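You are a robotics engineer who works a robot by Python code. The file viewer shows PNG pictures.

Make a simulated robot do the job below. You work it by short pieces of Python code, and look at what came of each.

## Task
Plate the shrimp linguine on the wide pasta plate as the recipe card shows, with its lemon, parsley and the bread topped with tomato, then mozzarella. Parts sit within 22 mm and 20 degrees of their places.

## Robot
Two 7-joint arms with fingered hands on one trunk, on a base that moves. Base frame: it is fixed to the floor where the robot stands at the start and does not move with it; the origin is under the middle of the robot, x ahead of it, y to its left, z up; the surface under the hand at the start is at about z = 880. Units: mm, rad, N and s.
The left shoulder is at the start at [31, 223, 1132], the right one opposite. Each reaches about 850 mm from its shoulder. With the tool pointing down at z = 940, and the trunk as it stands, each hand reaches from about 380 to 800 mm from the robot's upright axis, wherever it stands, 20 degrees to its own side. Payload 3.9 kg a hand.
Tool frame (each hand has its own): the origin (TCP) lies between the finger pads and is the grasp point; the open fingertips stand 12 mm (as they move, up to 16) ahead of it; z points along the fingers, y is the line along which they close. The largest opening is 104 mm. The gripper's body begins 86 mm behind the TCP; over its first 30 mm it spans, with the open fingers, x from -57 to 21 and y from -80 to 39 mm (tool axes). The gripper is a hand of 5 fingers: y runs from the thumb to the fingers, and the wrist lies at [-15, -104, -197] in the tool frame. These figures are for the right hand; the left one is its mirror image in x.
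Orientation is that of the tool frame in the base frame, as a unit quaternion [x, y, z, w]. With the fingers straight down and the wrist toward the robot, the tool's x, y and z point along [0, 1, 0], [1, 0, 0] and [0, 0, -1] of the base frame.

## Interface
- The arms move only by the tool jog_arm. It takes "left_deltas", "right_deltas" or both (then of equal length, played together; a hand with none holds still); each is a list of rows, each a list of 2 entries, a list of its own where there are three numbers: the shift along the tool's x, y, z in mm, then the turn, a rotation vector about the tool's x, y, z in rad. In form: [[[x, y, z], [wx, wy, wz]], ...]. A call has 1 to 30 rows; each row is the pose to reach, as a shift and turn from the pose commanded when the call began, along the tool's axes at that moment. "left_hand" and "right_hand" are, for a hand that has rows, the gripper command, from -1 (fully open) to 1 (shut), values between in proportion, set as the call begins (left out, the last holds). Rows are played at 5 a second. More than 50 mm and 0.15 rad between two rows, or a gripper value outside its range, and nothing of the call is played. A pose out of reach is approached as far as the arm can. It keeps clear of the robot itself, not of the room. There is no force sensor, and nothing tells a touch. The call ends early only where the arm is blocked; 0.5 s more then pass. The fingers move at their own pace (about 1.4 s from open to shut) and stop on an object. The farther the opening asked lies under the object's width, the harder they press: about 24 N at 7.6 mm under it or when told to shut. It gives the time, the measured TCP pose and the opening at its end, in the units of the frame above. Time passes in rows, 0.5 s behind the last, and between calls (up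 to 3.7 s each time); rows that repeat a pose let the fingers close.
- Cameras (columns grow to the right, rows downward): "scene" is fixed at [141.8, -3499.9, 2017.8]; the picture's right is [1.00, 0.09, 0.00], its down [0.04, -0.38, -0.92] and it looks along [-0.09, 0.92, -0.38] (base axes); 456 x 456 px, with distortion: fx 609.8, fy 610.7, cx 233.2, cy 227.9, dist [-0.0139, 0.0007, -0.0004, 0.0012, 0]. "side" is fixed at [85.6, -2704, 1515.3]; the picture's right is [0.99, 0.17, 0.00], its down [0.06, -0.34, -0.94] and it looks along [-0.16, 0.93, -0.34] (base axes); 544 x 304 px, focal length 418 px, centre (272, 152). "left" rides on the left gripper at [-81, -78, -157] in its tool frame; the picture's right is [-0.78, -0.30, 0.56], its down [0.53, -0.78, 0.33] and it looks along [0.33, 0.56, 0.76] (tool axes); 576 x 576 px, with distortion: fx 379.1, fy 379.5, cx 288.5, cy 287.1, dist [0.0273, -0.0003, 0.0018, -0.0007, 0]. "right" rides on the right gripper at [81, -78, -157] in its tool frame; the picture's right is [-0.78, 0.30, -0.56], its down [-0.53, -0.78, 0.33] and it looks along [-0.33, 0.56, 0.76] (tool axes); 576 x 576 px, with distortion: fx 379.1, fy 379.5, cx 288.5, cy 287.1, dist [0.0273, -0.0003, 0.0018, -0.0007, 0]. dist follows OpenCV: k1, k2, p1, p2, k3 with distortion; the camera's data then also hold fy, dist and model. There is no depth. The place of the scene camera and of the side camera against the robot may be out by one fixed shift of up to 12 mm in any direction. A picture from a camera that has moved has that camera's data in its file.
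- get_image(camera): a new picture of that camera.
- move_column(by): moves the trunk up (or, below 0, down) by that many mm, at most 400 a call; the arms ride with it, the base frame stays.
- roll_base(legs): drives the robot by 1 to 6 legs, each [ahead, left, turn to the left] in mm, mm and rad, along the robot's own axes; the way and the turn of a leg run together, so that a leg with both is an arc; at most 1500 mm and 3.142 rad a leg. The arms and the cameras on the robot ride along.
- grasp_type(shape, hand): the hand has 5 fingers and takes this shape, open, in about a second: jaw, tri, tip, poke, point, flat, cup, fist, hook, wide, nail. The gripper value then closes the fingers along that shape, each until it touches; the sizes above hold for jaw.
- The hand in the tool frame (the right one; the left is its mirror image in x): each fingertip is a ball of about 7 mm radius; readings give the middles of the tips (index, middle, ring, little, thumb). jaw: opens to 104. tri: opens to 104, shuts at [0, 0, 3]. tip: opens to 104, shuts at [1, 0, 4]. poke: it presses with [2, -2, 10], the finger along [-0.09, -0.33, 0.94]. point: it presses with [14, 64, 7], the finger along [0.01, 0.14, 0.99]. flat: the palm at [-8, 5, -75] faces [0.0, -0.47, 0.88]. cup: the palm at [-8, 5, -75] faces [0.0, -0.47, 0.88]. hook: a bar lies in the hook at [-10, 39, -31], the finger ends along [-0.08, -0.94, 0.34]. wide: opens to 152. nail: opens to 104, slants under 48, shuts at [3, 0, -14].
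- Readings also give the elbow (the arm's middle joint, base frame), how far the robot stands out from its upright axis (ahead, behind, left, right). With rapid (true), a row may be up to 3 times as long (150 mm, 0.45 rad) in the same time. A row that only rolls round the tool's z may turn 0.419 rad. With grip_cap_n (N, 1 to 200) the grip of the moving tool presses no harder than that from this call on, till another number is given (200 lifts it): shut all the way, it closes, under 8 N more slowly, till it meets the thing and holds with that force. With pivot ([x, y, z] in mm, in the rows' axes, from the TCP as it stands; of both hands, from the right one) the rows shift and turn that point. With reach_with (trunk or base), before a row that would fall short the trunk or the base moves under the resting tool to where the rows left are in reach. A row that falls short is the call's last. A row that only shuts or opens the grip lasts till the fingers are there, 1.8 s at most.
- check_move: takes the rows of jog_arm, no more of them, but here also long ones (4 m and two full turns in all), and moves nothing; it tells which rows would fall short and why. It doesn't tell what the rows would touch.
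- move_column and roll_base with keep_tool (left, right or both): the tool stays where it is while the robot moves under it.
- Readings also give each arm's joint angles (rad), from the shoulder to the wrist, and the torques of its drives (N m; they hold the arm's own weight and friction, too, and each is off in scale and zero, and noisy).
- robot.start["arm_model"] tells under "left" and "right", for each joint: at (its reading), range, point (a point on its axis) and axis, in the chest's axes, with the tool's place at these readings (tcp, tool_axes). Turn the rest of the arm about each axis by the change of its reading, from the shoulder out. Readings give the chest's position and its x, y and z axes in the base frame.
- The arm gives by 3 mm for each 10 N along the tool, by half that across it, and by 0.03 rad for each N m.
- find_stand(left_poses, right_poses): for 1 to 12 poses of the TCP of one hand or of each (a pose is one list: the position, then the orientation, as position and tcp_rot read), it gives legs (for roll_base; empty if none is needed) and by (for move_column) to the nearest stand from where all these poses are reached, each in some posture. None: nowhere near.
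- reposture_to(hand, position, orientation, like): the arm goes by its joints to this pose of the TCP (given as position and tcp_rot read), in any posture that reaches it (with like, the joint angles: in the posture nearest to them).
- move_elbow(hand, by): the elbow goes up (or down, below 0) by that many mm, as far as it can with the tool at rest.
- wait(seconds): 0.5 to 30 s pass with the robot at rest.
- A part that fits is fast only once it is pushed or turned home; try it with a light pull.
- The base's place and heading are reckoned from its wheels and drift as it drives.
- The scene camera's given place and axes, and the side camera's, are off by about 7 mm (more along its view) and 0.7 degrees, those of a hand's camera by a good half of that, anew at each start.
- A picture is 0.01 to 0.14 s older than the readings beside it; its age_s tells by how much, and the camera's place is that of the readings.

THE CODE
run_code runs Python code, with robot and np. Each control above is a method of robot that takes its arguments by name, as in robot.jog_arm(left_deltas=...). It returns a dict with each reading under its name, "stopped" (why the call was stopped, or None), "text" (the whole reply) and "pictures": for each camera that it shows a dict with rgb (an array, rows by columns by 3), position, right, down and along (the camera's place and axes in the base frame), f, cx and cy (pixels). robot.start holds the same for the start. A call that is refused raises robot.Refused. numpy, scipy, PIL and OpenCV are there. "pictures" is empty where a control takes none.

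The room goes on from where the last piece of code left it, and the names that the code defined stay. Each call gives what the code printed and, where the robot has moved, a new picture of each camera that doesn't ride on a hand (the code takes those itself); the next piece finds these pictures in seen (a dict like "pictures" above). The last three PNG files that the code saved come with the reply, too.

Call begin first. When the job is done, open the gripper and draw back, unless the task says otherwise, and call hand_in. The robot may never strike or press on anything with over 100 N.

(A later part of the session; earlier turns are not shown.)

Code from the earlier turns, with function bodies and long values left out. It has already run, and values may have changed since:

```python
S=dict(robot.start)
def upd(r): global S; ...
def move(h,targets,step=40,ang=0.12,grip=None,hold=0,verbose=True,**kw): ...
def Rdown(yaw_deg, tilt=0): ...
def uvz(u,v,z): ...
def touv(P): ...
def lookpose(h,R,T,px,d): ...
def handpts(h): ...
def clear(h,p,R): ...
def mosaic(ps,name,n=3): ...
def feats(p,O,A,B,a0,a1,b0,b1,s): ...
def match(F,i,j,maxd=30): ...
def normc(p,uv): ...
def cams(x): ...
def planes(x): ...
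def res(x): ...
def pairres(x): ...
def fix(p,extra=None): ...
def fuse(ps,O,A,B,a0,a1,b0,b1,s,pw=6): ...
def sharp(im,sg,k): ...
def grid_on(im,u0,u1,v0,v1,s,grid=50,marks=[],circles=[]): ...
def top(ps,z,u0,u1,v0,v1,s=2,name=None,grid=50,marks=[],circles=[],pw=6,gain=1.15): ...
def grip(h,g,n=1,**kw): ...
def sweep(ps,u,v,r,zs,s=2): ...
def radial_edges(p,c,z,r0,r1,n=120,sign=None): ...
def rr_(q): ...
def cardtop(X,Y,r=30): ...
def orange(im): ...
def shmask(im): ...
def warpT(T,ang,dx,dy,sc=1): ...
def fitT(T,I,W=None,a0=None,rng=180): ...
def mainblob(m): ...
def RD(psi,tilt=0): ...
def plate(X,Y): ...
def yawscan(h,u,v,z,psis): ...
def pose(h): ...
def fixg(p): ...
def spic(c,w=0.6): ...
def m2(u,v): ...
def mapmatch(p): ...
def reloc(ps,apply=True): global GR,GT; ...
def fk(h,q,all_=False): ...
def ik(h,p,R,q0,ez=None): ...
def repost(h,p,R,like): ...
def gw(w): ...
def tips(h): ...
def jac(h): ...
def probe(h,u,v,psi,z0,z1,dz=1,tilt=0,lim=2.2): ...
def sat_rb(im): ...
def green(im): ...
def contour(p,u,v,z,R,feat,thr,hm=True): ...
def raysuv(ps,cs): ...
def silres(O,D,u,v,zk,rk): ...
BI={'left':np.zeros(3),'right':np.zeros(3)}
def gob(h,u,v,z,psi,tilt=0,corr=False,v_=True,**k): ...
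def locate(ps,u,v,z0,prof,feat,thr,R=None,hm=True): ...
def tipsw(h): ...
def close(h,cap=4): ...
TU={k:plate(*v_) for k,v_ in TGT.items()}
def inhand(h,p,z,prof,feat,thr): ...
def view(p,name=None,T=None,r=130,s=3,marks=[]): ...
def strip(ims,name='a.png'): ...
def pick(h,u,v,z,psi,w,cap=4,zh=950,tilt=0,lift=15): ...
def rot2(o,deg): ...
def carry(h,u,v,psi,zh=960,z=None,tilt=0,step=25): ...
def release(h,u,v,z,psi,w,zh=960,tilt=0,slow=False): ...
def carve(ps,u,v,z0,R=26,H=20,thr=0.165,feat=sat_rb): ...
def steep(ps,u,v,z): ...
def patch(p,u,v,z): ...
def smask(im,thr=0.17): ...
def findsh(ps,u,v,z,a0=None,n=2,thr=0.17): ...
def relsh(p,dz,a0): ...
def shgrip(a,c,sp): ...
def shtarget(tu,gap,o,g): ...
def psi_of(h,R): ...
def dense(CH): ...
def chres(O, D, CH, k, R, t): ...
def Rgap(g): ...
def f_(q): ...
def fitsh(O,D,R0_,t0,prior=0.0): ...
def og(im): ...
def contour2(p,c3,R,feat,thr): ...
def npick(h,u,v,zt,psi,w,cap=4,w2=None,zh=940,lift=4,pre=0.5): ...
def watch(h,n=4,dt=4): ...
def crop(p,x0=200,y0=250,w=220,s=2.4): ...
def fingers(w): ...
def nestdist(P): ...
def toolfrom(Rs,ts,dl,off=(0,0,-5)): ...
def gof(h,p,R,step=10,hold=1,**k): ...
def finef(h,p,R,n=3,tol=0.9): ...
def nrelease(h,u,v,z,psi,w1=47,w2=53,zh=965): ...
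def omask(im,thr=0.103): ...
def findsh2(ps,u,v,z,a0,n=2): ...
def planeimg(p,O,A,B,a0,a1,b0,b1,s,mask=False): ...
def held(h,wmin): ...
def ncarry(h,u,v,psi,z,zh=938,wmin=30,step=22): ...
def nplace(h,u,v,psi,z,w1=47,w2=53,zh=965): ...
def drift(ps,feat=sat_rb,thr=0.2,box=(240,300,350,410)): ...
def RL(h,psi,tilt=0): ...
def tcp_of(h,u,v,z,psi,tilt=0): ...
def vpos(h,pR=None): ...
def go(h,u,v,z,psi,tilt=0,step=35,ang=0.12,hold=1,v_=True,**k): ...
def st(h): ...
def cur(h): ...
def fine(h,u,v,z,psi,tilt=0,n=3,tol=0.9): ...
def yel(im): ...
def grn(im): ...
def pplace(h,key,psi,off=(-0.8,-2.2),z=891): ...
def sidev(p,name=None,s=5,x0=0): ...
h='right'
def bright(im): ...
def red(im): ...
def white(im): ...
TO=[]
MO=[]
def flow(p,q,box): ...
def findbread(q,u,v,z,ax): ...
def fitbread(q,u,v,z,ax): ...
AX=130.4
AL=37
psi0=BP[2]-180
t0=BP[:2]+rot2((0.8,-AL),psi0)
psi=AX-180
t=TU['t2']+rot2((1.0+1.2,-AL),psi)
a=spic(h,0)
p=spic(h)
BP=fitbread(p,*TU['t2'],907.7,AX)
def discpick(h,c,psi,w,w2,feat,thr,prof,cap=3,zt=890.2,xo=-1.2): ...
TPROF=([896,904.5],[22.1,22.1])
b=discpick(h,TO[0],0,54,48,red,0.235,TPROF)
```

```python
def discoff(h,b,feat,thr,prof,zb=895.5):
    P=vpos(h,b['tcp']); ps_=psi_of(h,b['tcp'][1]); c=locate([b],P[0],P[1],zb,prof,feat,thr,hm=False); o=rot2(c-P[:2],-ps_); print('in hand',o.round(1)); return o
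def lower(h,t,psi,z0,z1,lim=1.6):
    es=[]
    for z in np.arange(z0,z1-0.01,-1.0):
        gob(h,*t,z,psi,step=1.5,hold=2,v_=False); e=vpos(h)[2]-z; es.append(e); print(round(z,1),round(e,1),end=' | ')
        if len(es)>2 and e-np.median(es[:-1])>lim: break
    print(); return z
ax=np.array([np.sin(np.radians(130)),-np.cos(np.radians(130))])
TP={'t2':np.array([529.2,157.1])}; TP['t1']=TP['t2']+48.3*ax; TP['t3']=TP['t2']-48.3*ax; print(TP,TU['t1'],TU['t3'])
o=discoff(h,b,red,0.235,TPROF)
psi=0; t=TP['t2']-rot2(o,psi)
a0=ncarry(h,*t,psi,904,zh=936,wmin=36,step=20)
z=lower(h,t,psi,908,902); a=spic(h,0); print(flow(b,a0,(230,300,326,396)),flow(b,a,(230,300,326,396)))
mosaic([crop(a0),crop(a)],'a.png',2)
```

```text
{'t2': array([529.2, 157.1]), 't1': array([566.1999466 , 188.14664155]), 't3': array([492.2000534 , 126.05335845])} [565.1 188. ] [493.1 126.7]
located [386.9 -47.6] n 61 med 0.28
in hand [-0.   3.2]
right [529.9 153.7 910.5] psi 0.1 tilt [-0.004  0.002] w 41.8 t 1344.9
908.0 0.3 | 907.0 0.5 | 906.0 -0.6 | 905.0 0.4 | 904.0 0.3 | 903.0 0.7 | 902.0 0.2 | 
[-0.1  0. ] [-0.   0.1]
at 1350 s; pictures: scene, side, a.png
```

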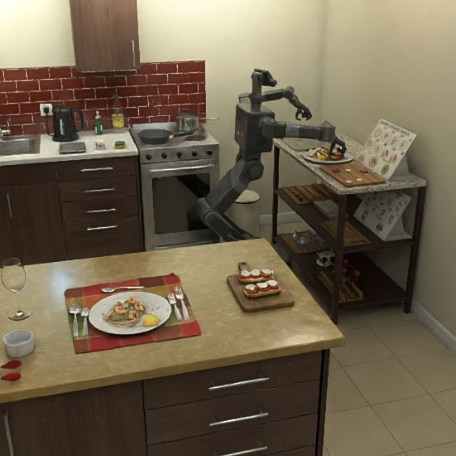

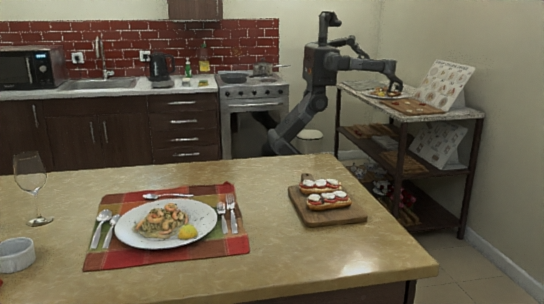

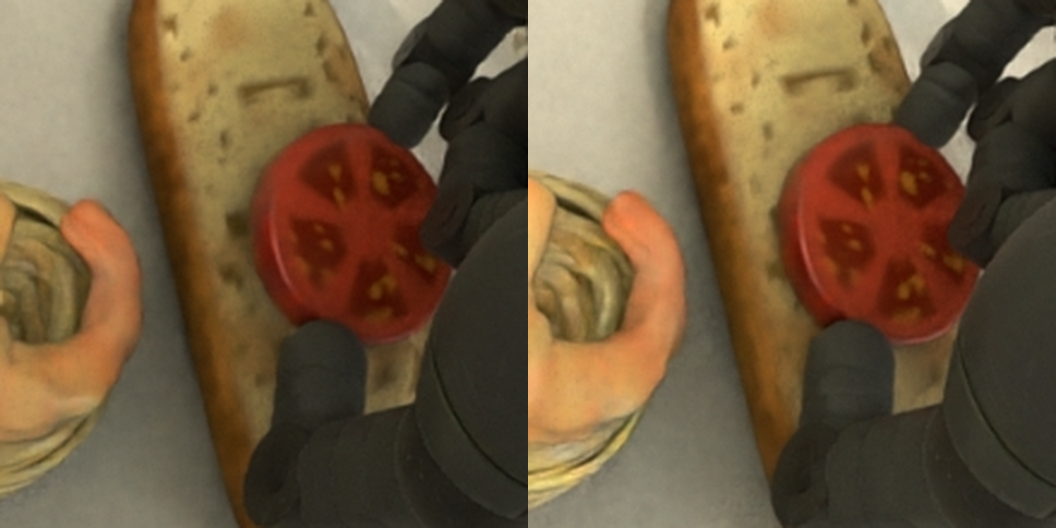

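```python
z=lower(h,t,psi,902,899,lim=1.3); a=spic(h,0); st(h)
zr=vpos(h)[2]
def drelease(h,t,psi,z,w1,w2):
    gob(h,*t,z+0.5,psi,step=1.5,hold=2,v_=False)
    grip(h,gw(w1),3); b=spic(h,0)
    gob(h,*t,z+5,psi,step=1.5,hold=2,grip=gw(w2),v_=False)
    gob(h,*t,z+24,psi,step=4,hold=0,v_=False);gob(h,*t,975,psi,step=12,v_=False)
    return b,spic(h)
b,c=drelease(h,t,psi,zr,48,54)
print(locate([c],*TP['t2'],908,TPROF,red,0.235,hm=False)-TP['t2'])
mosaic([crop(a),crop(b),view(c,None,uvz(*t,912),r=110,s=2.4)],'a.png')
```

```text
902.0 0.2 | 901.0 1.1 | 900.0 1.9 | 899.0 2.7 | 
right [530.3 154.6 901.7] psi -0.1 tilt [-0.001  0.004] w 42.1 t 1352.8
located [529.1 154.8] n 64 med 1.16
[-0.13287981 -2.33065707]
at 1360 s; pictures: scene, side, a.png
```

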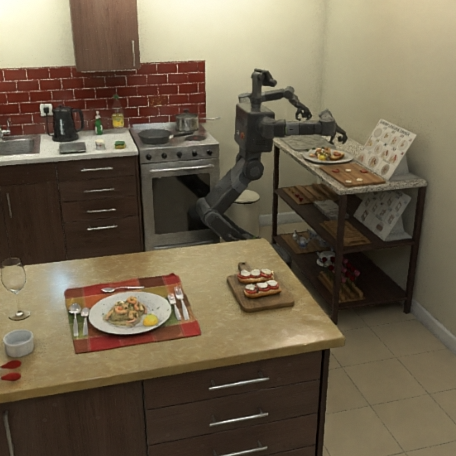

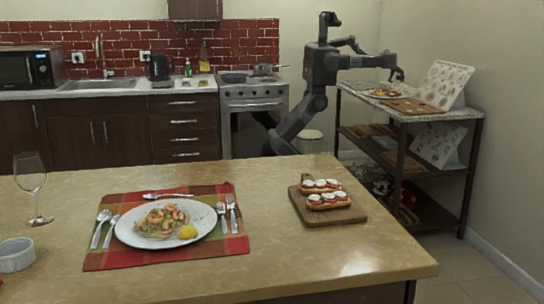

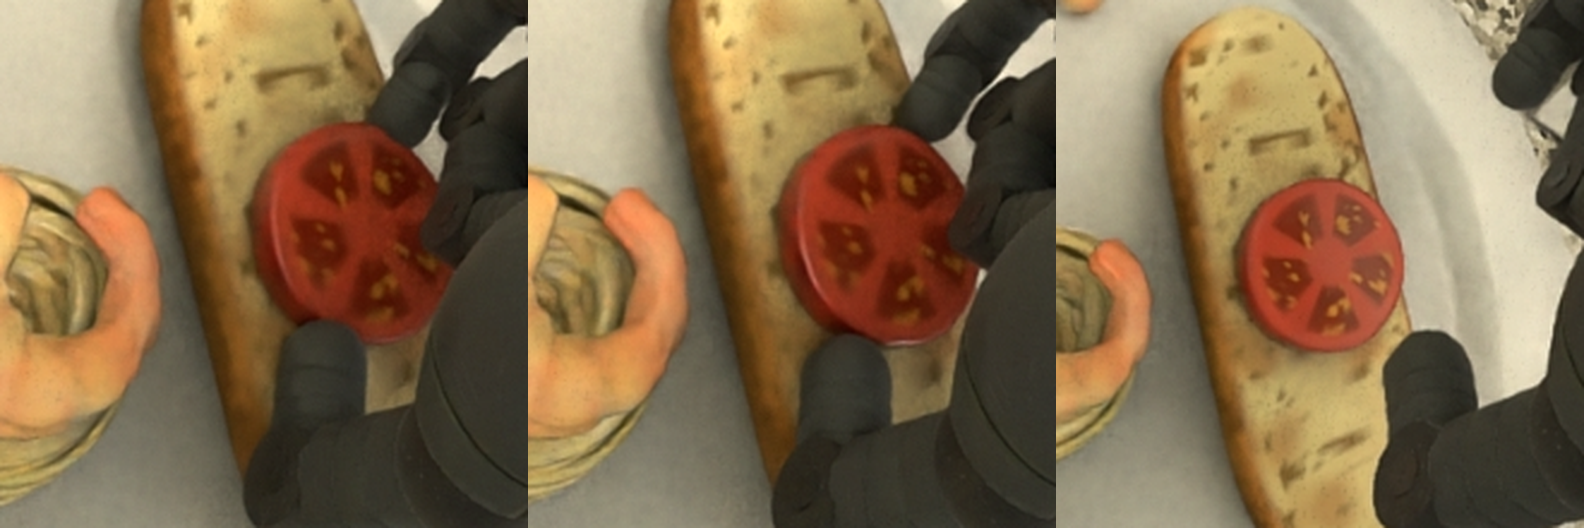

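```python
gob(h,540,120,1000,-10,28); p=spic(h)
c2=locate([p],*TP['t2'],907.7,TPROF,red,0.235); top(p,915,440,620,70,250,4,'b.png',marks=list(TP.values()))
gob(h,430,-60,985,-30)
b=discpick(h,TO[1],-45,54,48,red,0.235,TPROF)
```

```text
right [ 541.6  120.7 1000.5] psi -9.9 tilt [-0.465  0.082] w 54.4 t 1361.5
located [527.8 153.8] n 64 med 0.91
right [430.7 -60.1 986. ] psi -29.8 tilt [-0.001  0.002] w 54.4 t 1364.2
located [ 395.8 -121.3] n 64 med 0.25
vs map [-0.  -0.7]
right [ 395.3 -122.7  895.4] psi -45.0 tilt [0.002 0.002] w 54.4 t 1372.1
right [ 394.6 -121.6  894.4] psi -45.0 tilt [0.005 0.003] w 52.3 t 1373.9
w 52.1 1374.3
[[1.4, 31.5, -10.8], [-8.1, -3.7, -53.3], [-24.5, -6.5, -60.2], [-35.1, -6.5, -66.2], [-0.2, -32.4, -12.3]]
right [ 394.6 -121.5  894.2] psi -45.0 tilt [0.003 0.005] w 52.1 t 1374.3
right [ 395.7 -122.2  895.4] psi -45.0 tilt [0.002 0.   ] w 40.9 t 1375.8
1379.4 39.9 [1.1, 27.2, -13.9] [0.9, -27.8, -15.0]
1382.4 39.9 [1.1, 27.2, -13.9] [0.9, -27.8, -15.0]
1385.4 39.9 [2.2, 26.8, -13.9] [0.9, -27.8, -15.0]
[-3.1 -0.6] [-2.8 -0.6] [-2.8 -0.6] [-3.7 -0.1]
at 1385 s; pictures: scene, side, b.png, a.png
```

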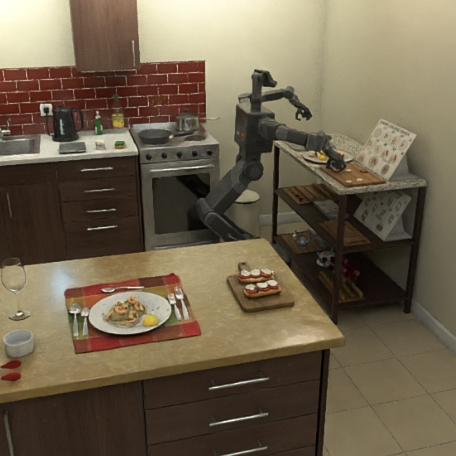

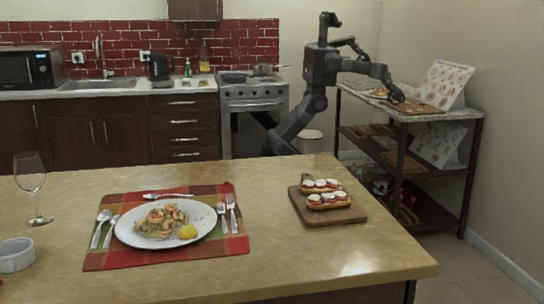

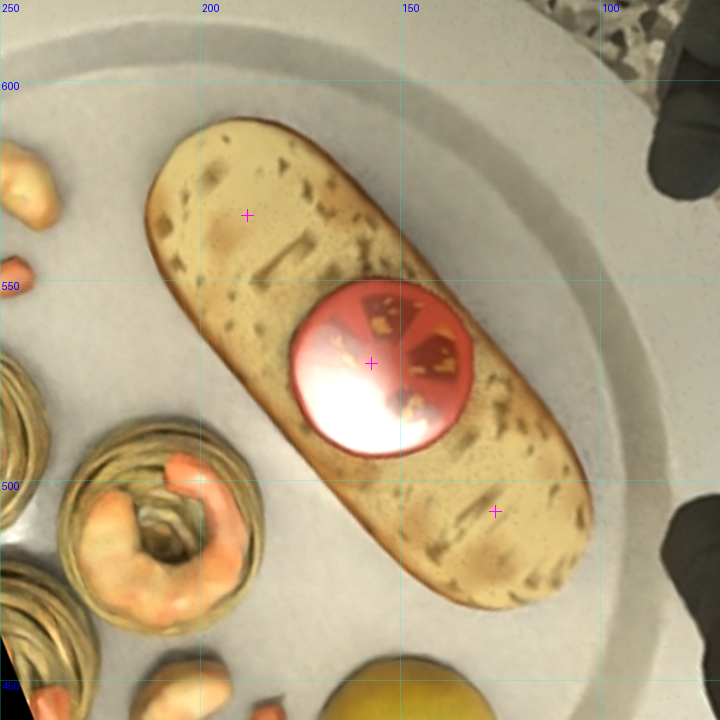

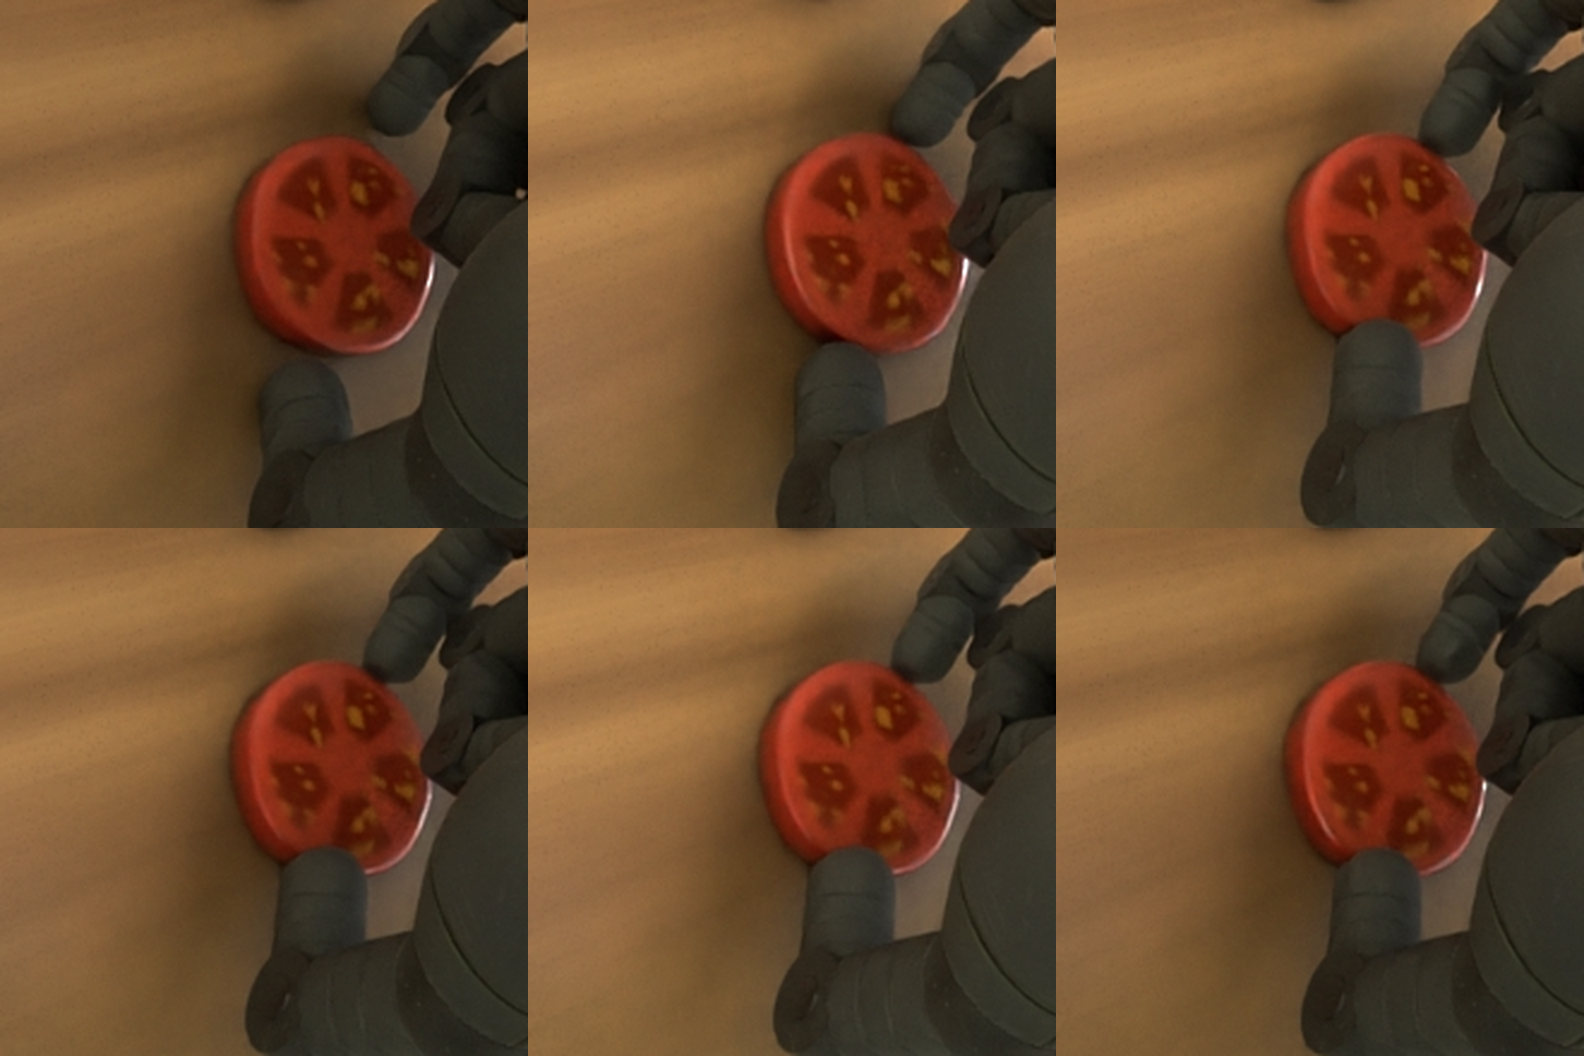

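```python
import inspect
print(BI, TO, MO, TP)
st('right')
p=spic('right')
from PIL import Image
Image.fromarray(p['rgb']).save('cur.png')
```

```text
{'left': array([-1.22670183, -1.61220294, -1.2       ]), 'right': array([0.23519869, 1.48318287, 1.68      ])} [array([387.69931321, -48.41797075]), array([ 395.82788805, -120.64794923]), array([ 555.22436887, -174.04769782])] [array([ 469.49267606, -135.30539944]), array([ 454.35467989, -318.76365386]), array([ 378.89363657, -331.40634547])] {'t2': array([529.2, 157.1]), 't1': array([566.1999466 , 188.14664155]), 't3': array([492.2000534 , 126.05335845])}
right [ 395.6 -122.2  895.4] psi -45.0 tilt [0.002 0.   ] w 39.9 t 1385.4
at 1386 s; pictures: scene, side, cur.png
```

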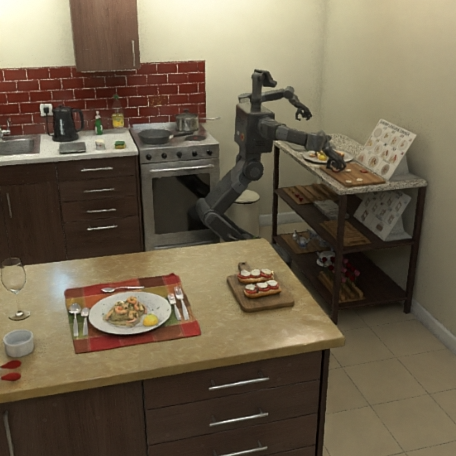

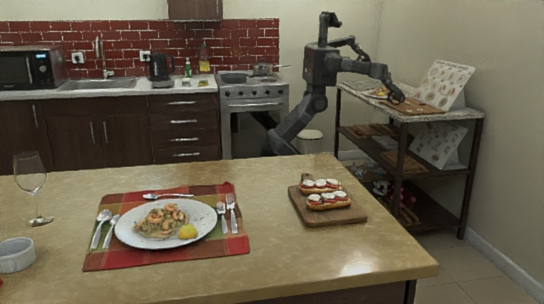

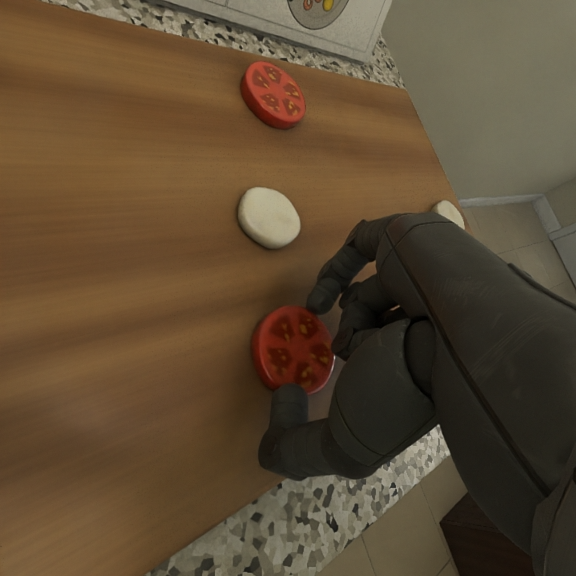

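```python
h='right'
grip(h,gw(49),3); st(h)
gob(h,395.6,-122.2,908,-45,step=3,hold=2)
q=spic(h)
c=locate([q],395.8,-121,895.5,TPROF,red,0.235,hm=True)
print(S['right_fingertips'])
Image.fromarray(view(q,s=2.2)).save('a.png') if isinstance(view(q,s=2.2),np.ndarray) else view(q,s=2.2).save('a.png')
```

```text
right [ 395.6 -122.1  895.3] psi -45.0 tilt [0.002 0.   ] w 49.1 t 1387.7
right [ 395.9 -121.5  907.4] psi -45.0 tilt [-0.     0.002] w 49.1 t 1389.0
located [ 396.8 -119.2] n 61 med 0.32
[[1.3, 31.4, -12.8], [-8.2, -4.2, -47.5], [-25.5, -7.4, -55.1], [-35.3, -8.6, -62.1], [1.0, -31.6, -14.1]]
at 1390 s; pictures: scene, side, a.png
```

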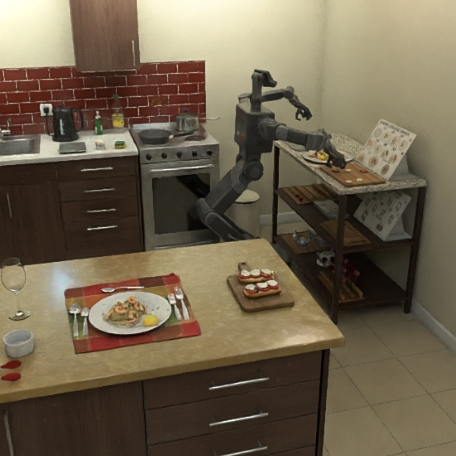

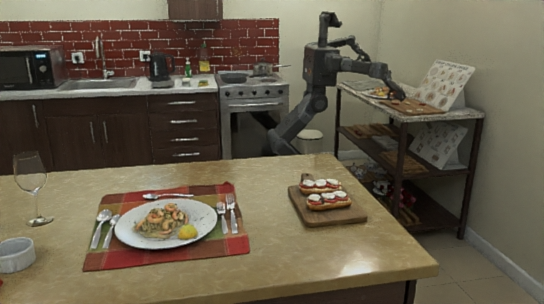

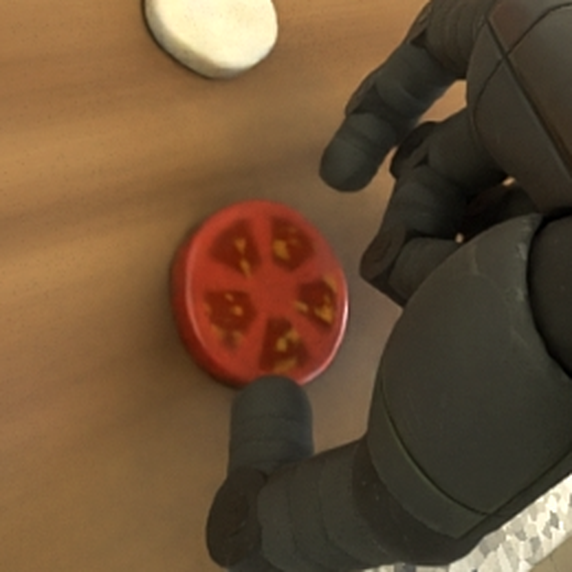

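```python
def dpick(h,c,psi,w,w2,cap=3,zt=890.2,xo=-1.2,lift=6):
    pu,pv=np.array(c)+rot2((0.5,xo),psi)
    gob(h,pu,pv,zt+20,psi,step=10,grip=gw(w),v_=False,hold=3); fine(h,pu,pv,zt+20,psi)
    z1=zt+(5.5 if w>48 else 2)
    gob(h,pu,pv,z1,psi,step=3,hold=2); fine(h,pu,pv,z1,psi,n=1)
    a=spic(h,0)
    if w2: grip(h,gw(w2),4); st(h); print(S[h+'_fingertips'])
    gob(h,pu,pv,zt-0.6,psi,step=1.5,hold=2)
    close(h,cap); st(h); b=spic(h,0)
    return a,b,(pu,pv)
def dlift(h,b,P,psi,zt=890.2,lift=6):
    gob(h,*P,zt+lift,psi,step=2); c=spic(h)
    ws=watch(h,2,3)
    for q in [c]+ws: print(flow(b,q,(230,300,326,396)),end=' ')
    return [c]+ws
a,b,P=dpick(h,(396.5,-119.7),-45,53,48)
if S[h+'_grip_width']<44:
    ws=dlift(h,b,P,-45)
    mosaic([crop(x_) for x_ in [a,b]+ws],'a.png')
else: mosaic([crop(x_) for x_ in [a,b]],'a.png')
```

```text
right [ 395.6 -120.   894.7] psi -45.0 tilt [-0.     0.002] w 53.3 t 1392.5
right [ 398.1 -122.1  896.5] psi -45.0 tilt [0.002 0.   ] w 53.7 t 1399.5
[[-0.2, 31.1, -9.9], [-7.6, -4.1, -53.1], [-25.1, -6.1, -61.0], [-37.6, -6.0, -66.1], [0.1, -31.5, -11.8]]
right [ 397.8 -121.7  893.4] psi -45.2 tilt [0.005 0.003] w 52.7 t 1401.0
w 52.7 1401.4
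[[-0.2, 31.1, -9.9], [-7.6, -4.1, -53.1], [-25.1, -6.1, -61.0], [-37.6, -6.0, -66.1], [0.1, -31.5, -11.8]]
right [ 397.8 -121.7  893.4] psi -45.2 tilt [0.005 0.003] w 52.7 t 1401.4
at 1401 s; pictures: scene, side, a.png
```

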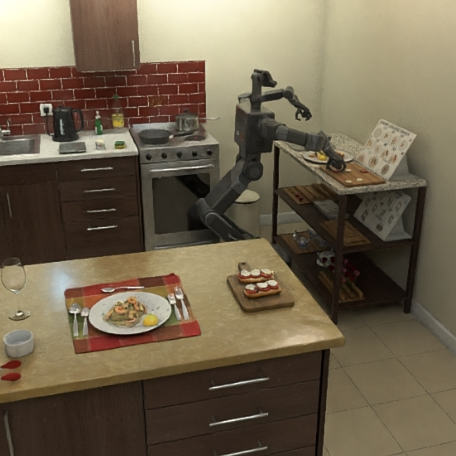

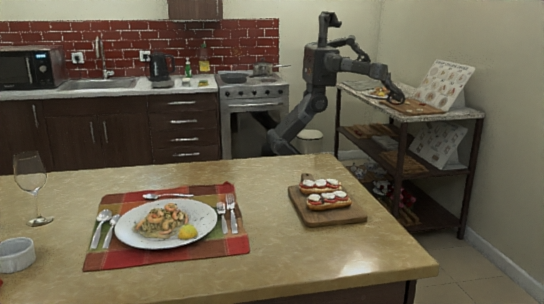

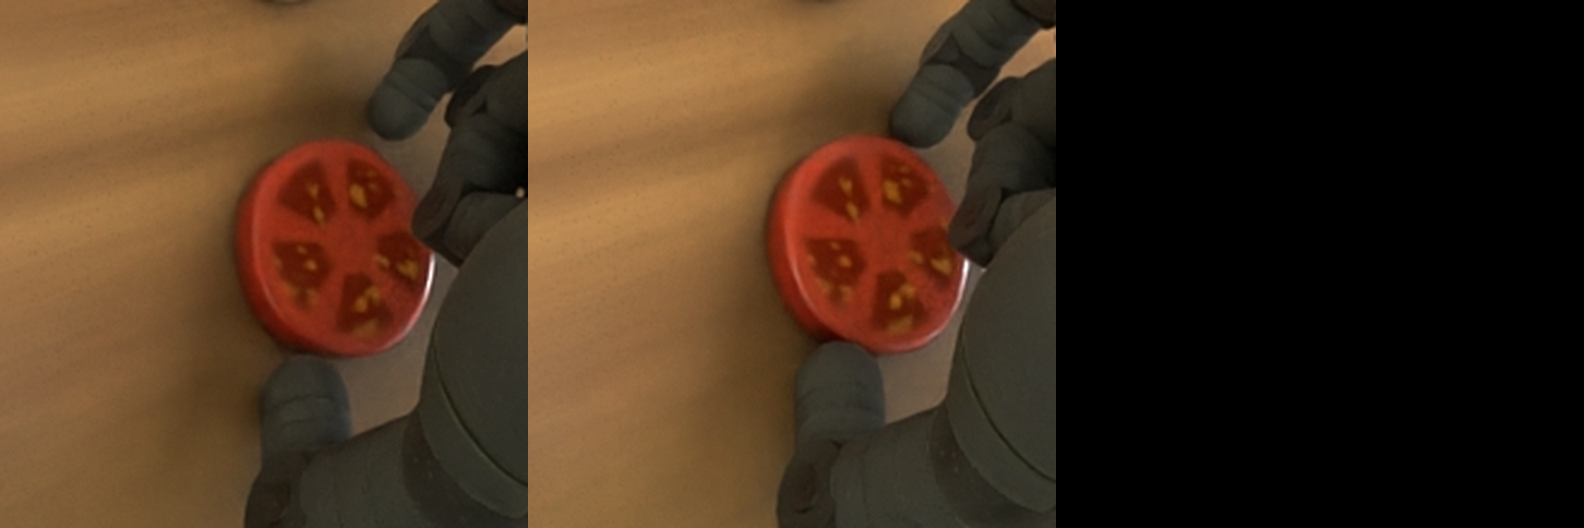

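```python
print(P, BI[h], vpos(h,a['tcp']), vpos(h,b['tcp']), cur(h))
grip(h,gw(53),1)
gob(h,*P,903,-45,step=2,hold=3); print(S[h+'_fingertips'])
grip(h,gw(48),4,grip_cap_n=8); st(h); print(S[h+'_fingertips'])
q=spic(h); st(h); print(S[h+'_fingertips'])
c=locate([q],396.5,-119.7,895.5,TPROF,red,0.235,hm=True)
mosaic([crop(x_) for x_ in [b,q]],'a.png')
```

```text
(np.float64(396.00502525316944), np.float64(-120.90208152801713)) [0.00897248 2.12444853 0.98      ] [ 398.08534515 -122.09150117  896.5       ] [ 397.82003475 -121.66769651  893.4       ] (np.float64(396.00502525316944), np.float64(-120.90208152801715), np.float64(889.6), np.float64(-45.0))
right [ 396.3 -121.6  903.1] psi -45.0 tilt [-0.     0.002] w 54.0 t 1404.3
[[-0.8, 34.0, -9.8], [-8.1, -3.9, -47.3], [-24.3, -7.3, -56.1], [-35.9, -8.7, -62.2], [-0.5, -34.8, -11.2]]
right [ 396.3 -121.6  902.9] psi -45.0 tilt [-0.     0.002] w 47.7 t 1406.1
[[0.8, 31.3, -13.9], [-9.1, -4.1, -47.3], [-25.2, -7.1, -54.6], [-35.9, -8.7, -62.2], [1.5, -31.3, -14.2]]
right [ 396.3 -121.6  902.9] psi -45.0 tilt [-0.     0.002] w 48.0 t 1406.7
[[0.8, 31.3, -13.9], [-9.1, -4.1, -47.3], [-25.2, -7.1, -54.6], [-35.9, -8.7, -62.2], [1.5, -31.3, -14.2]]
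located [ 394.8 -120.8] n 66 med 0.17
at 1407 s; pictures: scene, side, a.png
```

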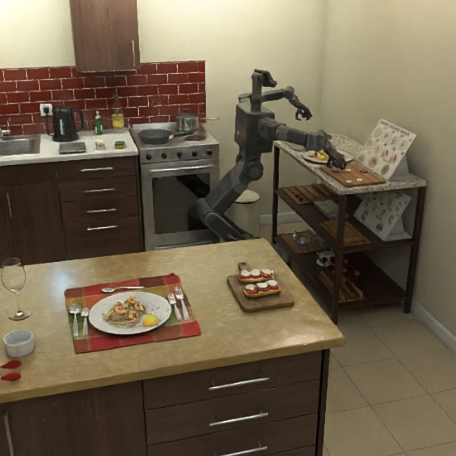

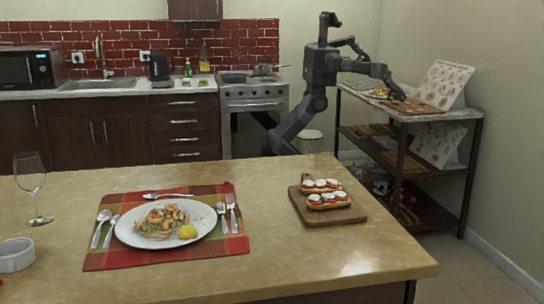

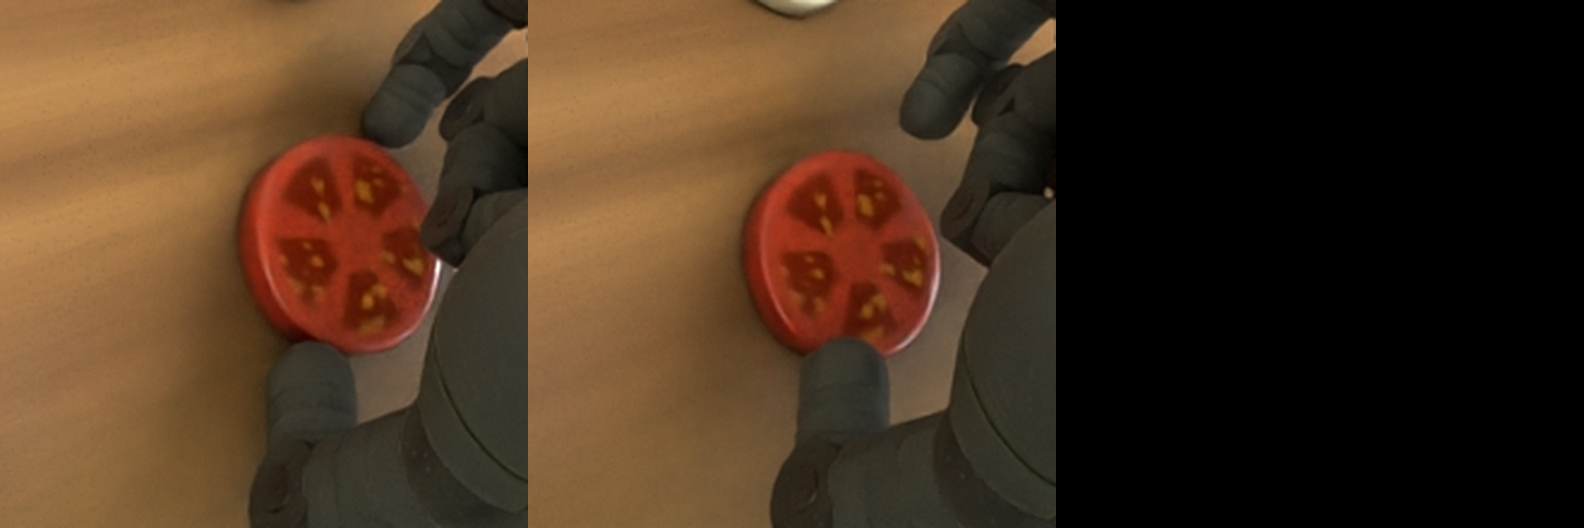

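```python
P=np.array((395.3,-120.4))+rot2((0.3,-1.2),-45)
gob(h,*P,900,-45,step=2,hold=2); fine(h,*P,900,-45,n=2); st(h)
a=spic(h,0)
z=lower(h,P,-45,898,890,lim=1.6); st(h); print(S[h+'_fingertips'])
b=spic(h,0)
mosaic([crop(x_) for x_ in [a,b]],'a.png')
```

```text
right [ 394.9 -121.8  900. ] psi -45.0 tilt [-0.001  0.004] w 48.0 t 1407.6
right [ 394.9 -121.9  900.4] psi -45.0 tilt [-0.     0.002] w 48.0 t 1408.1
898.0 -0.7 | 897.0 -0.1 | 896.0 0.1 | 895.0 0.1 | 894.0 -0.5 | 893.0 1.1 | 892.0 -0.2 | 891.0 -0.4 | 890.0 1.2 | 
right [ 395.1 -122.3  891.2] psi -45.0 tilt [-0.     0.002] w 48.0 t 1414.6
[[0.8, 31.3, -13.9], [-9.1, -4.1, -47.3], [-25.2, -7.1, -54.6], [-35.9, -8.7, -62.2], [1.5, -31.3, -14.2]]
at 1415 s; pictures: scene, side, a.png
```

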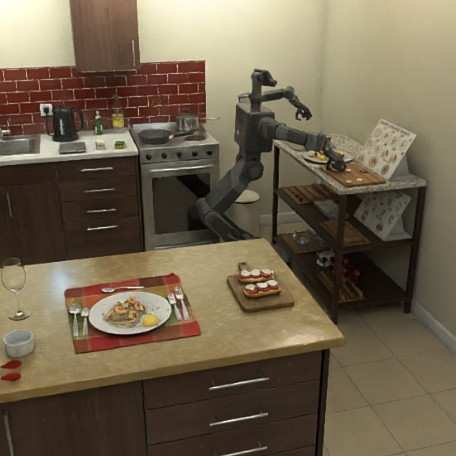

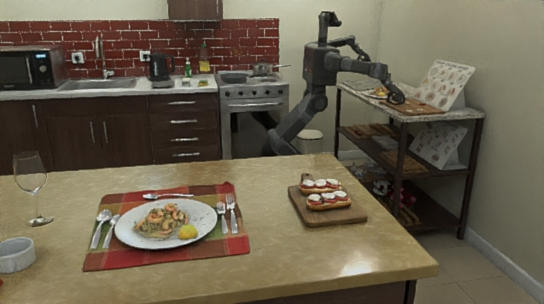

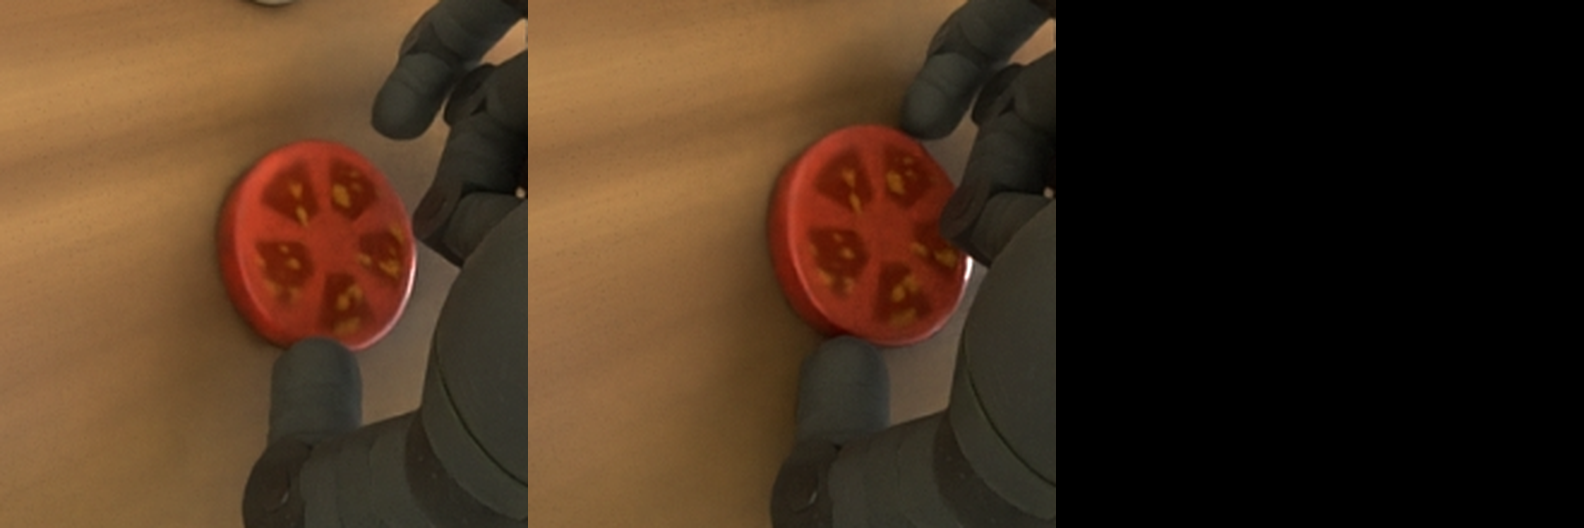

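```python
gob(h,*P,889.4,-45,step=1.5,hold=2)
close(h,3); st(h); b=spic(h,0)
if S[h+'_grip_width']<44:
    ws=dlift(h,b,P,-45)
    mosaic([crop(x_) for x_ in [b]+ws],'a.png')
    o=discoff(h,b,red,0.235,TPROF)
else: mosaic([crop(x_) for x_ in [a,b]],'a.png')
```

```text
right [ 395.  -122.4  890.5] psi -45.0 tilt [-0.     0.002] w 48.0 t 1415.3
w 42.4 1416.5
w 42.4 1416.8
[[1.4, 28.0, -14.6], [-9.2, -4.1, -52.3], [-24.8, -6.0, -60.0], [-35.7, -7.8, -65.7], [1.4, -29.0, -14.9]]
right [ 394.9 -122.3  890.4] psi -45.0 tilt [-0.     0.002] w 42.4 t 1416.8
right [ 394.8 -121.9  897. ] psi -45.0 tilt [-0.001  0.004] w 42.4 t 1417.9
1421.5 42.4 [1.4, 28.0, -14.6] [1.4, -29.0, -14.9]
1424.5 42.4 [1.4, 28.0, -14.6] [1.4, -29.0, -14.9]
[-0.3 -0. ] [-0.3  0.1] [-0.2  0.1] located [ 396.3 -118.7] n 65 med 0.47
in hand [-1.6  3.5]
at 1425 s; pictures: scene, side, a.png
```

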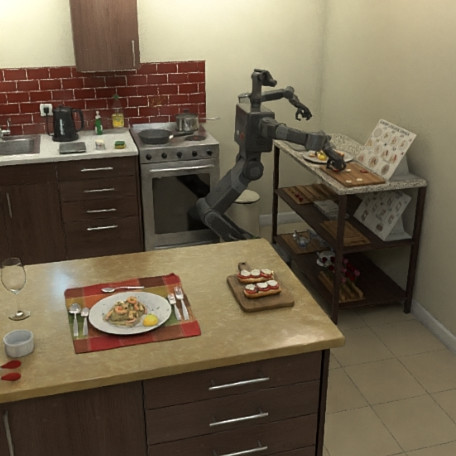

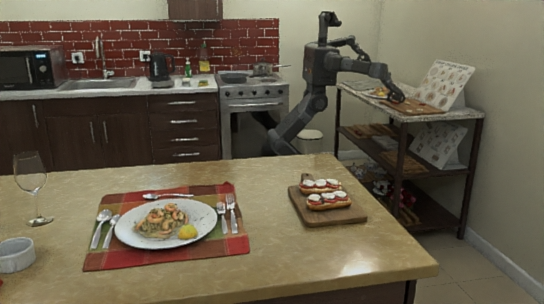

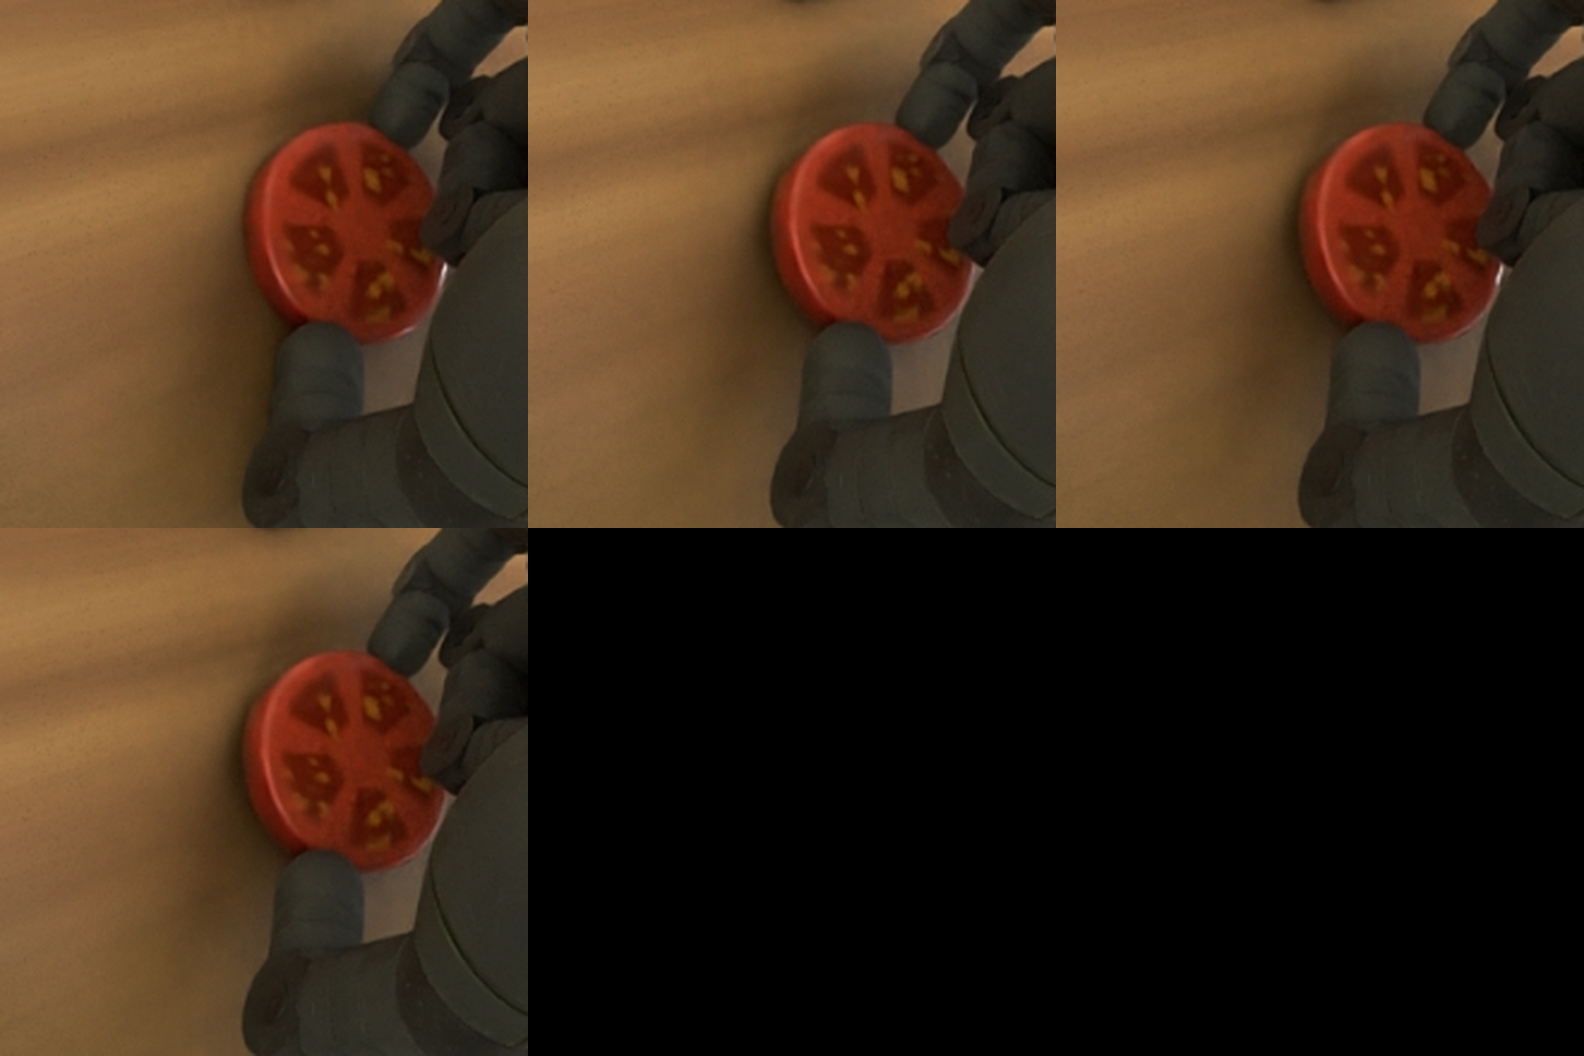

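```python
goal=TP['t1']+np.array([-0.5,-1.0])
t=goal-rot2(o,-45); print(t)
q=ncarry(h,*t,-45,908,zh=940,wmin=38)
Image.fromarray(q['rgb']).resize((1152,1152),Image.LANCZOS).save('a.png')
top(q,916,470,620,90,240,s=5,name='b.png',grid=10,circles=[(*TP[k],22.3) for k in TP])
```

```text
[564.33746359 183.53865951]
right [565.  184.4 913.6] psi -45.0 tilt [-0.     0.002] w 42.4 t 1432.3
at 1432 s; pictures: scene, side, a.png, b.png
```

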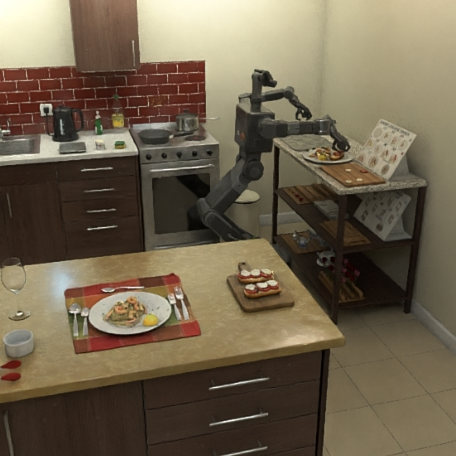

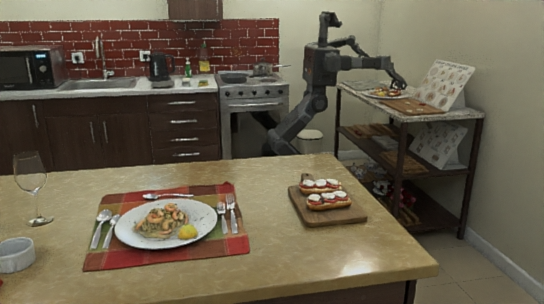

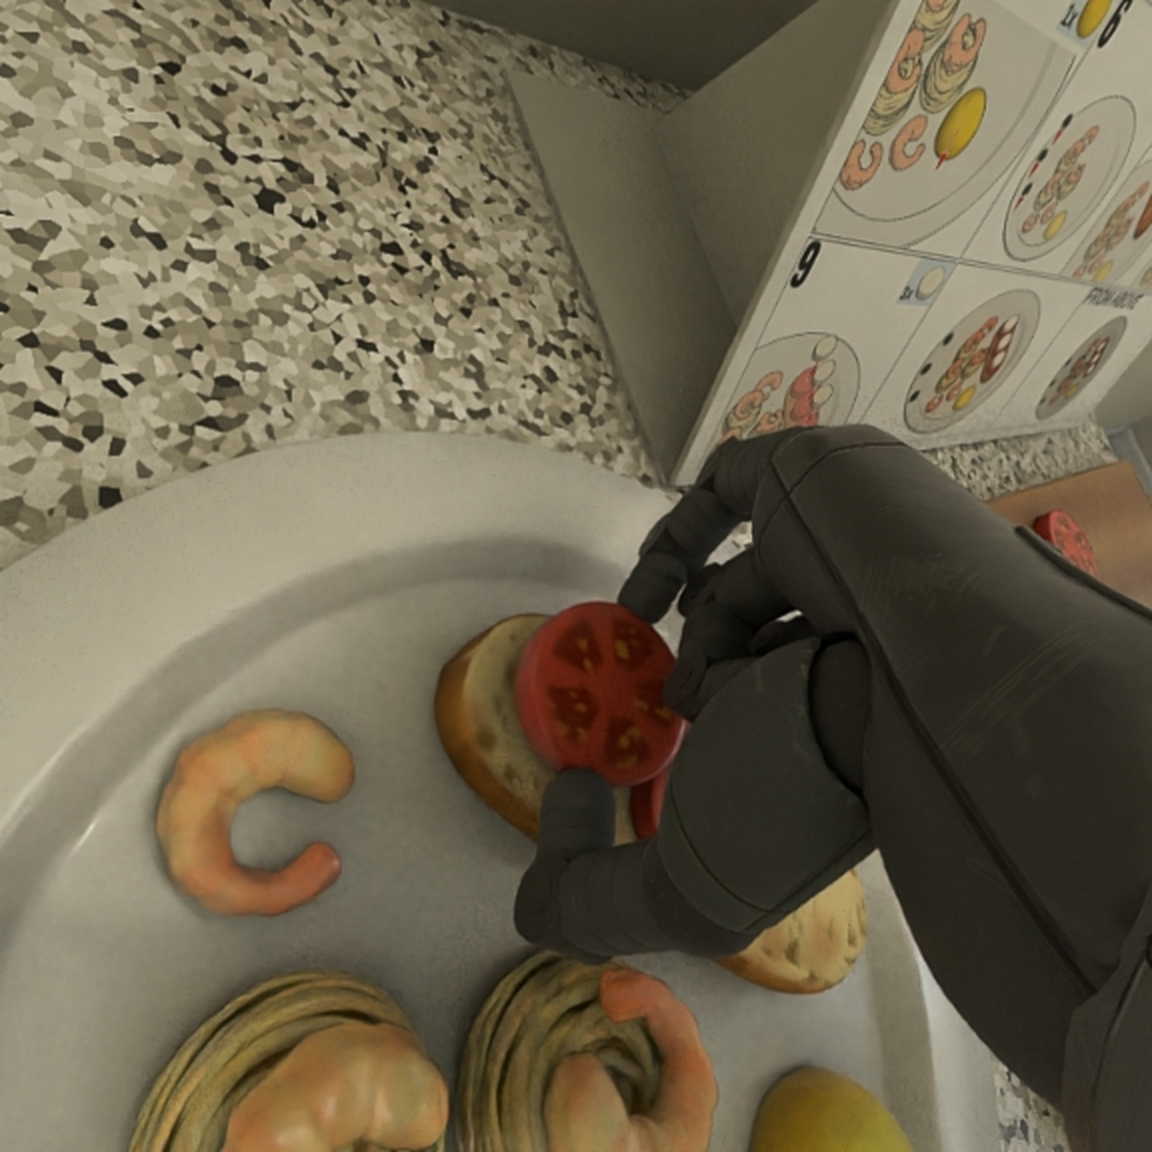

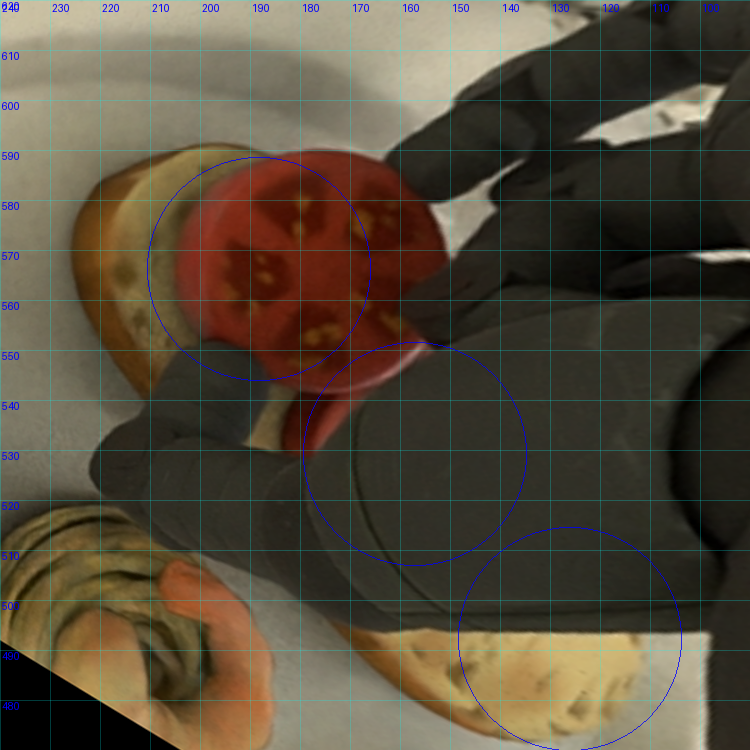

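```python
gob(h,*t,908,-45,step=2,hold=2); fine(h,*t,908,-45,n=2); st(h); a=spic(h,0)
z=lower(h,t,-45,906,902); st(h); b=spic(h,0)
print(flow(q,a,(260,300,336,390)),flow(q,b,(260,300,336,390)))
mosaic([crop(x_) for x_ in [q,a,b]],'a.png')
top(b,916,470,620,90,240,s=5,name='b.png',grid=10,circles=[(*TP[k],22.3) for k in TP])
```

```text
right [564.9 183.2 908.4] psi -45.0 tilt [-0.     0.002] w 42.4 t 1433.3
right [564.7 183.4 908.4] psi -45.0 tilt [-0.     0.002] w 42.4 t 1433.8
906.0 1.0 | 905.0 0.9 | 904.0 0.5 | 903.0 0.4 | 902.0 0.4 | 
right [564.5 182.6 902.4] psi -45.0 tilt [-0.     0.002] w 42.4 t 1437.5
[ 0. -0.] [ 0.2 -0.2]
at 1438 s; pictures: scene, side, a.png, b.png
```

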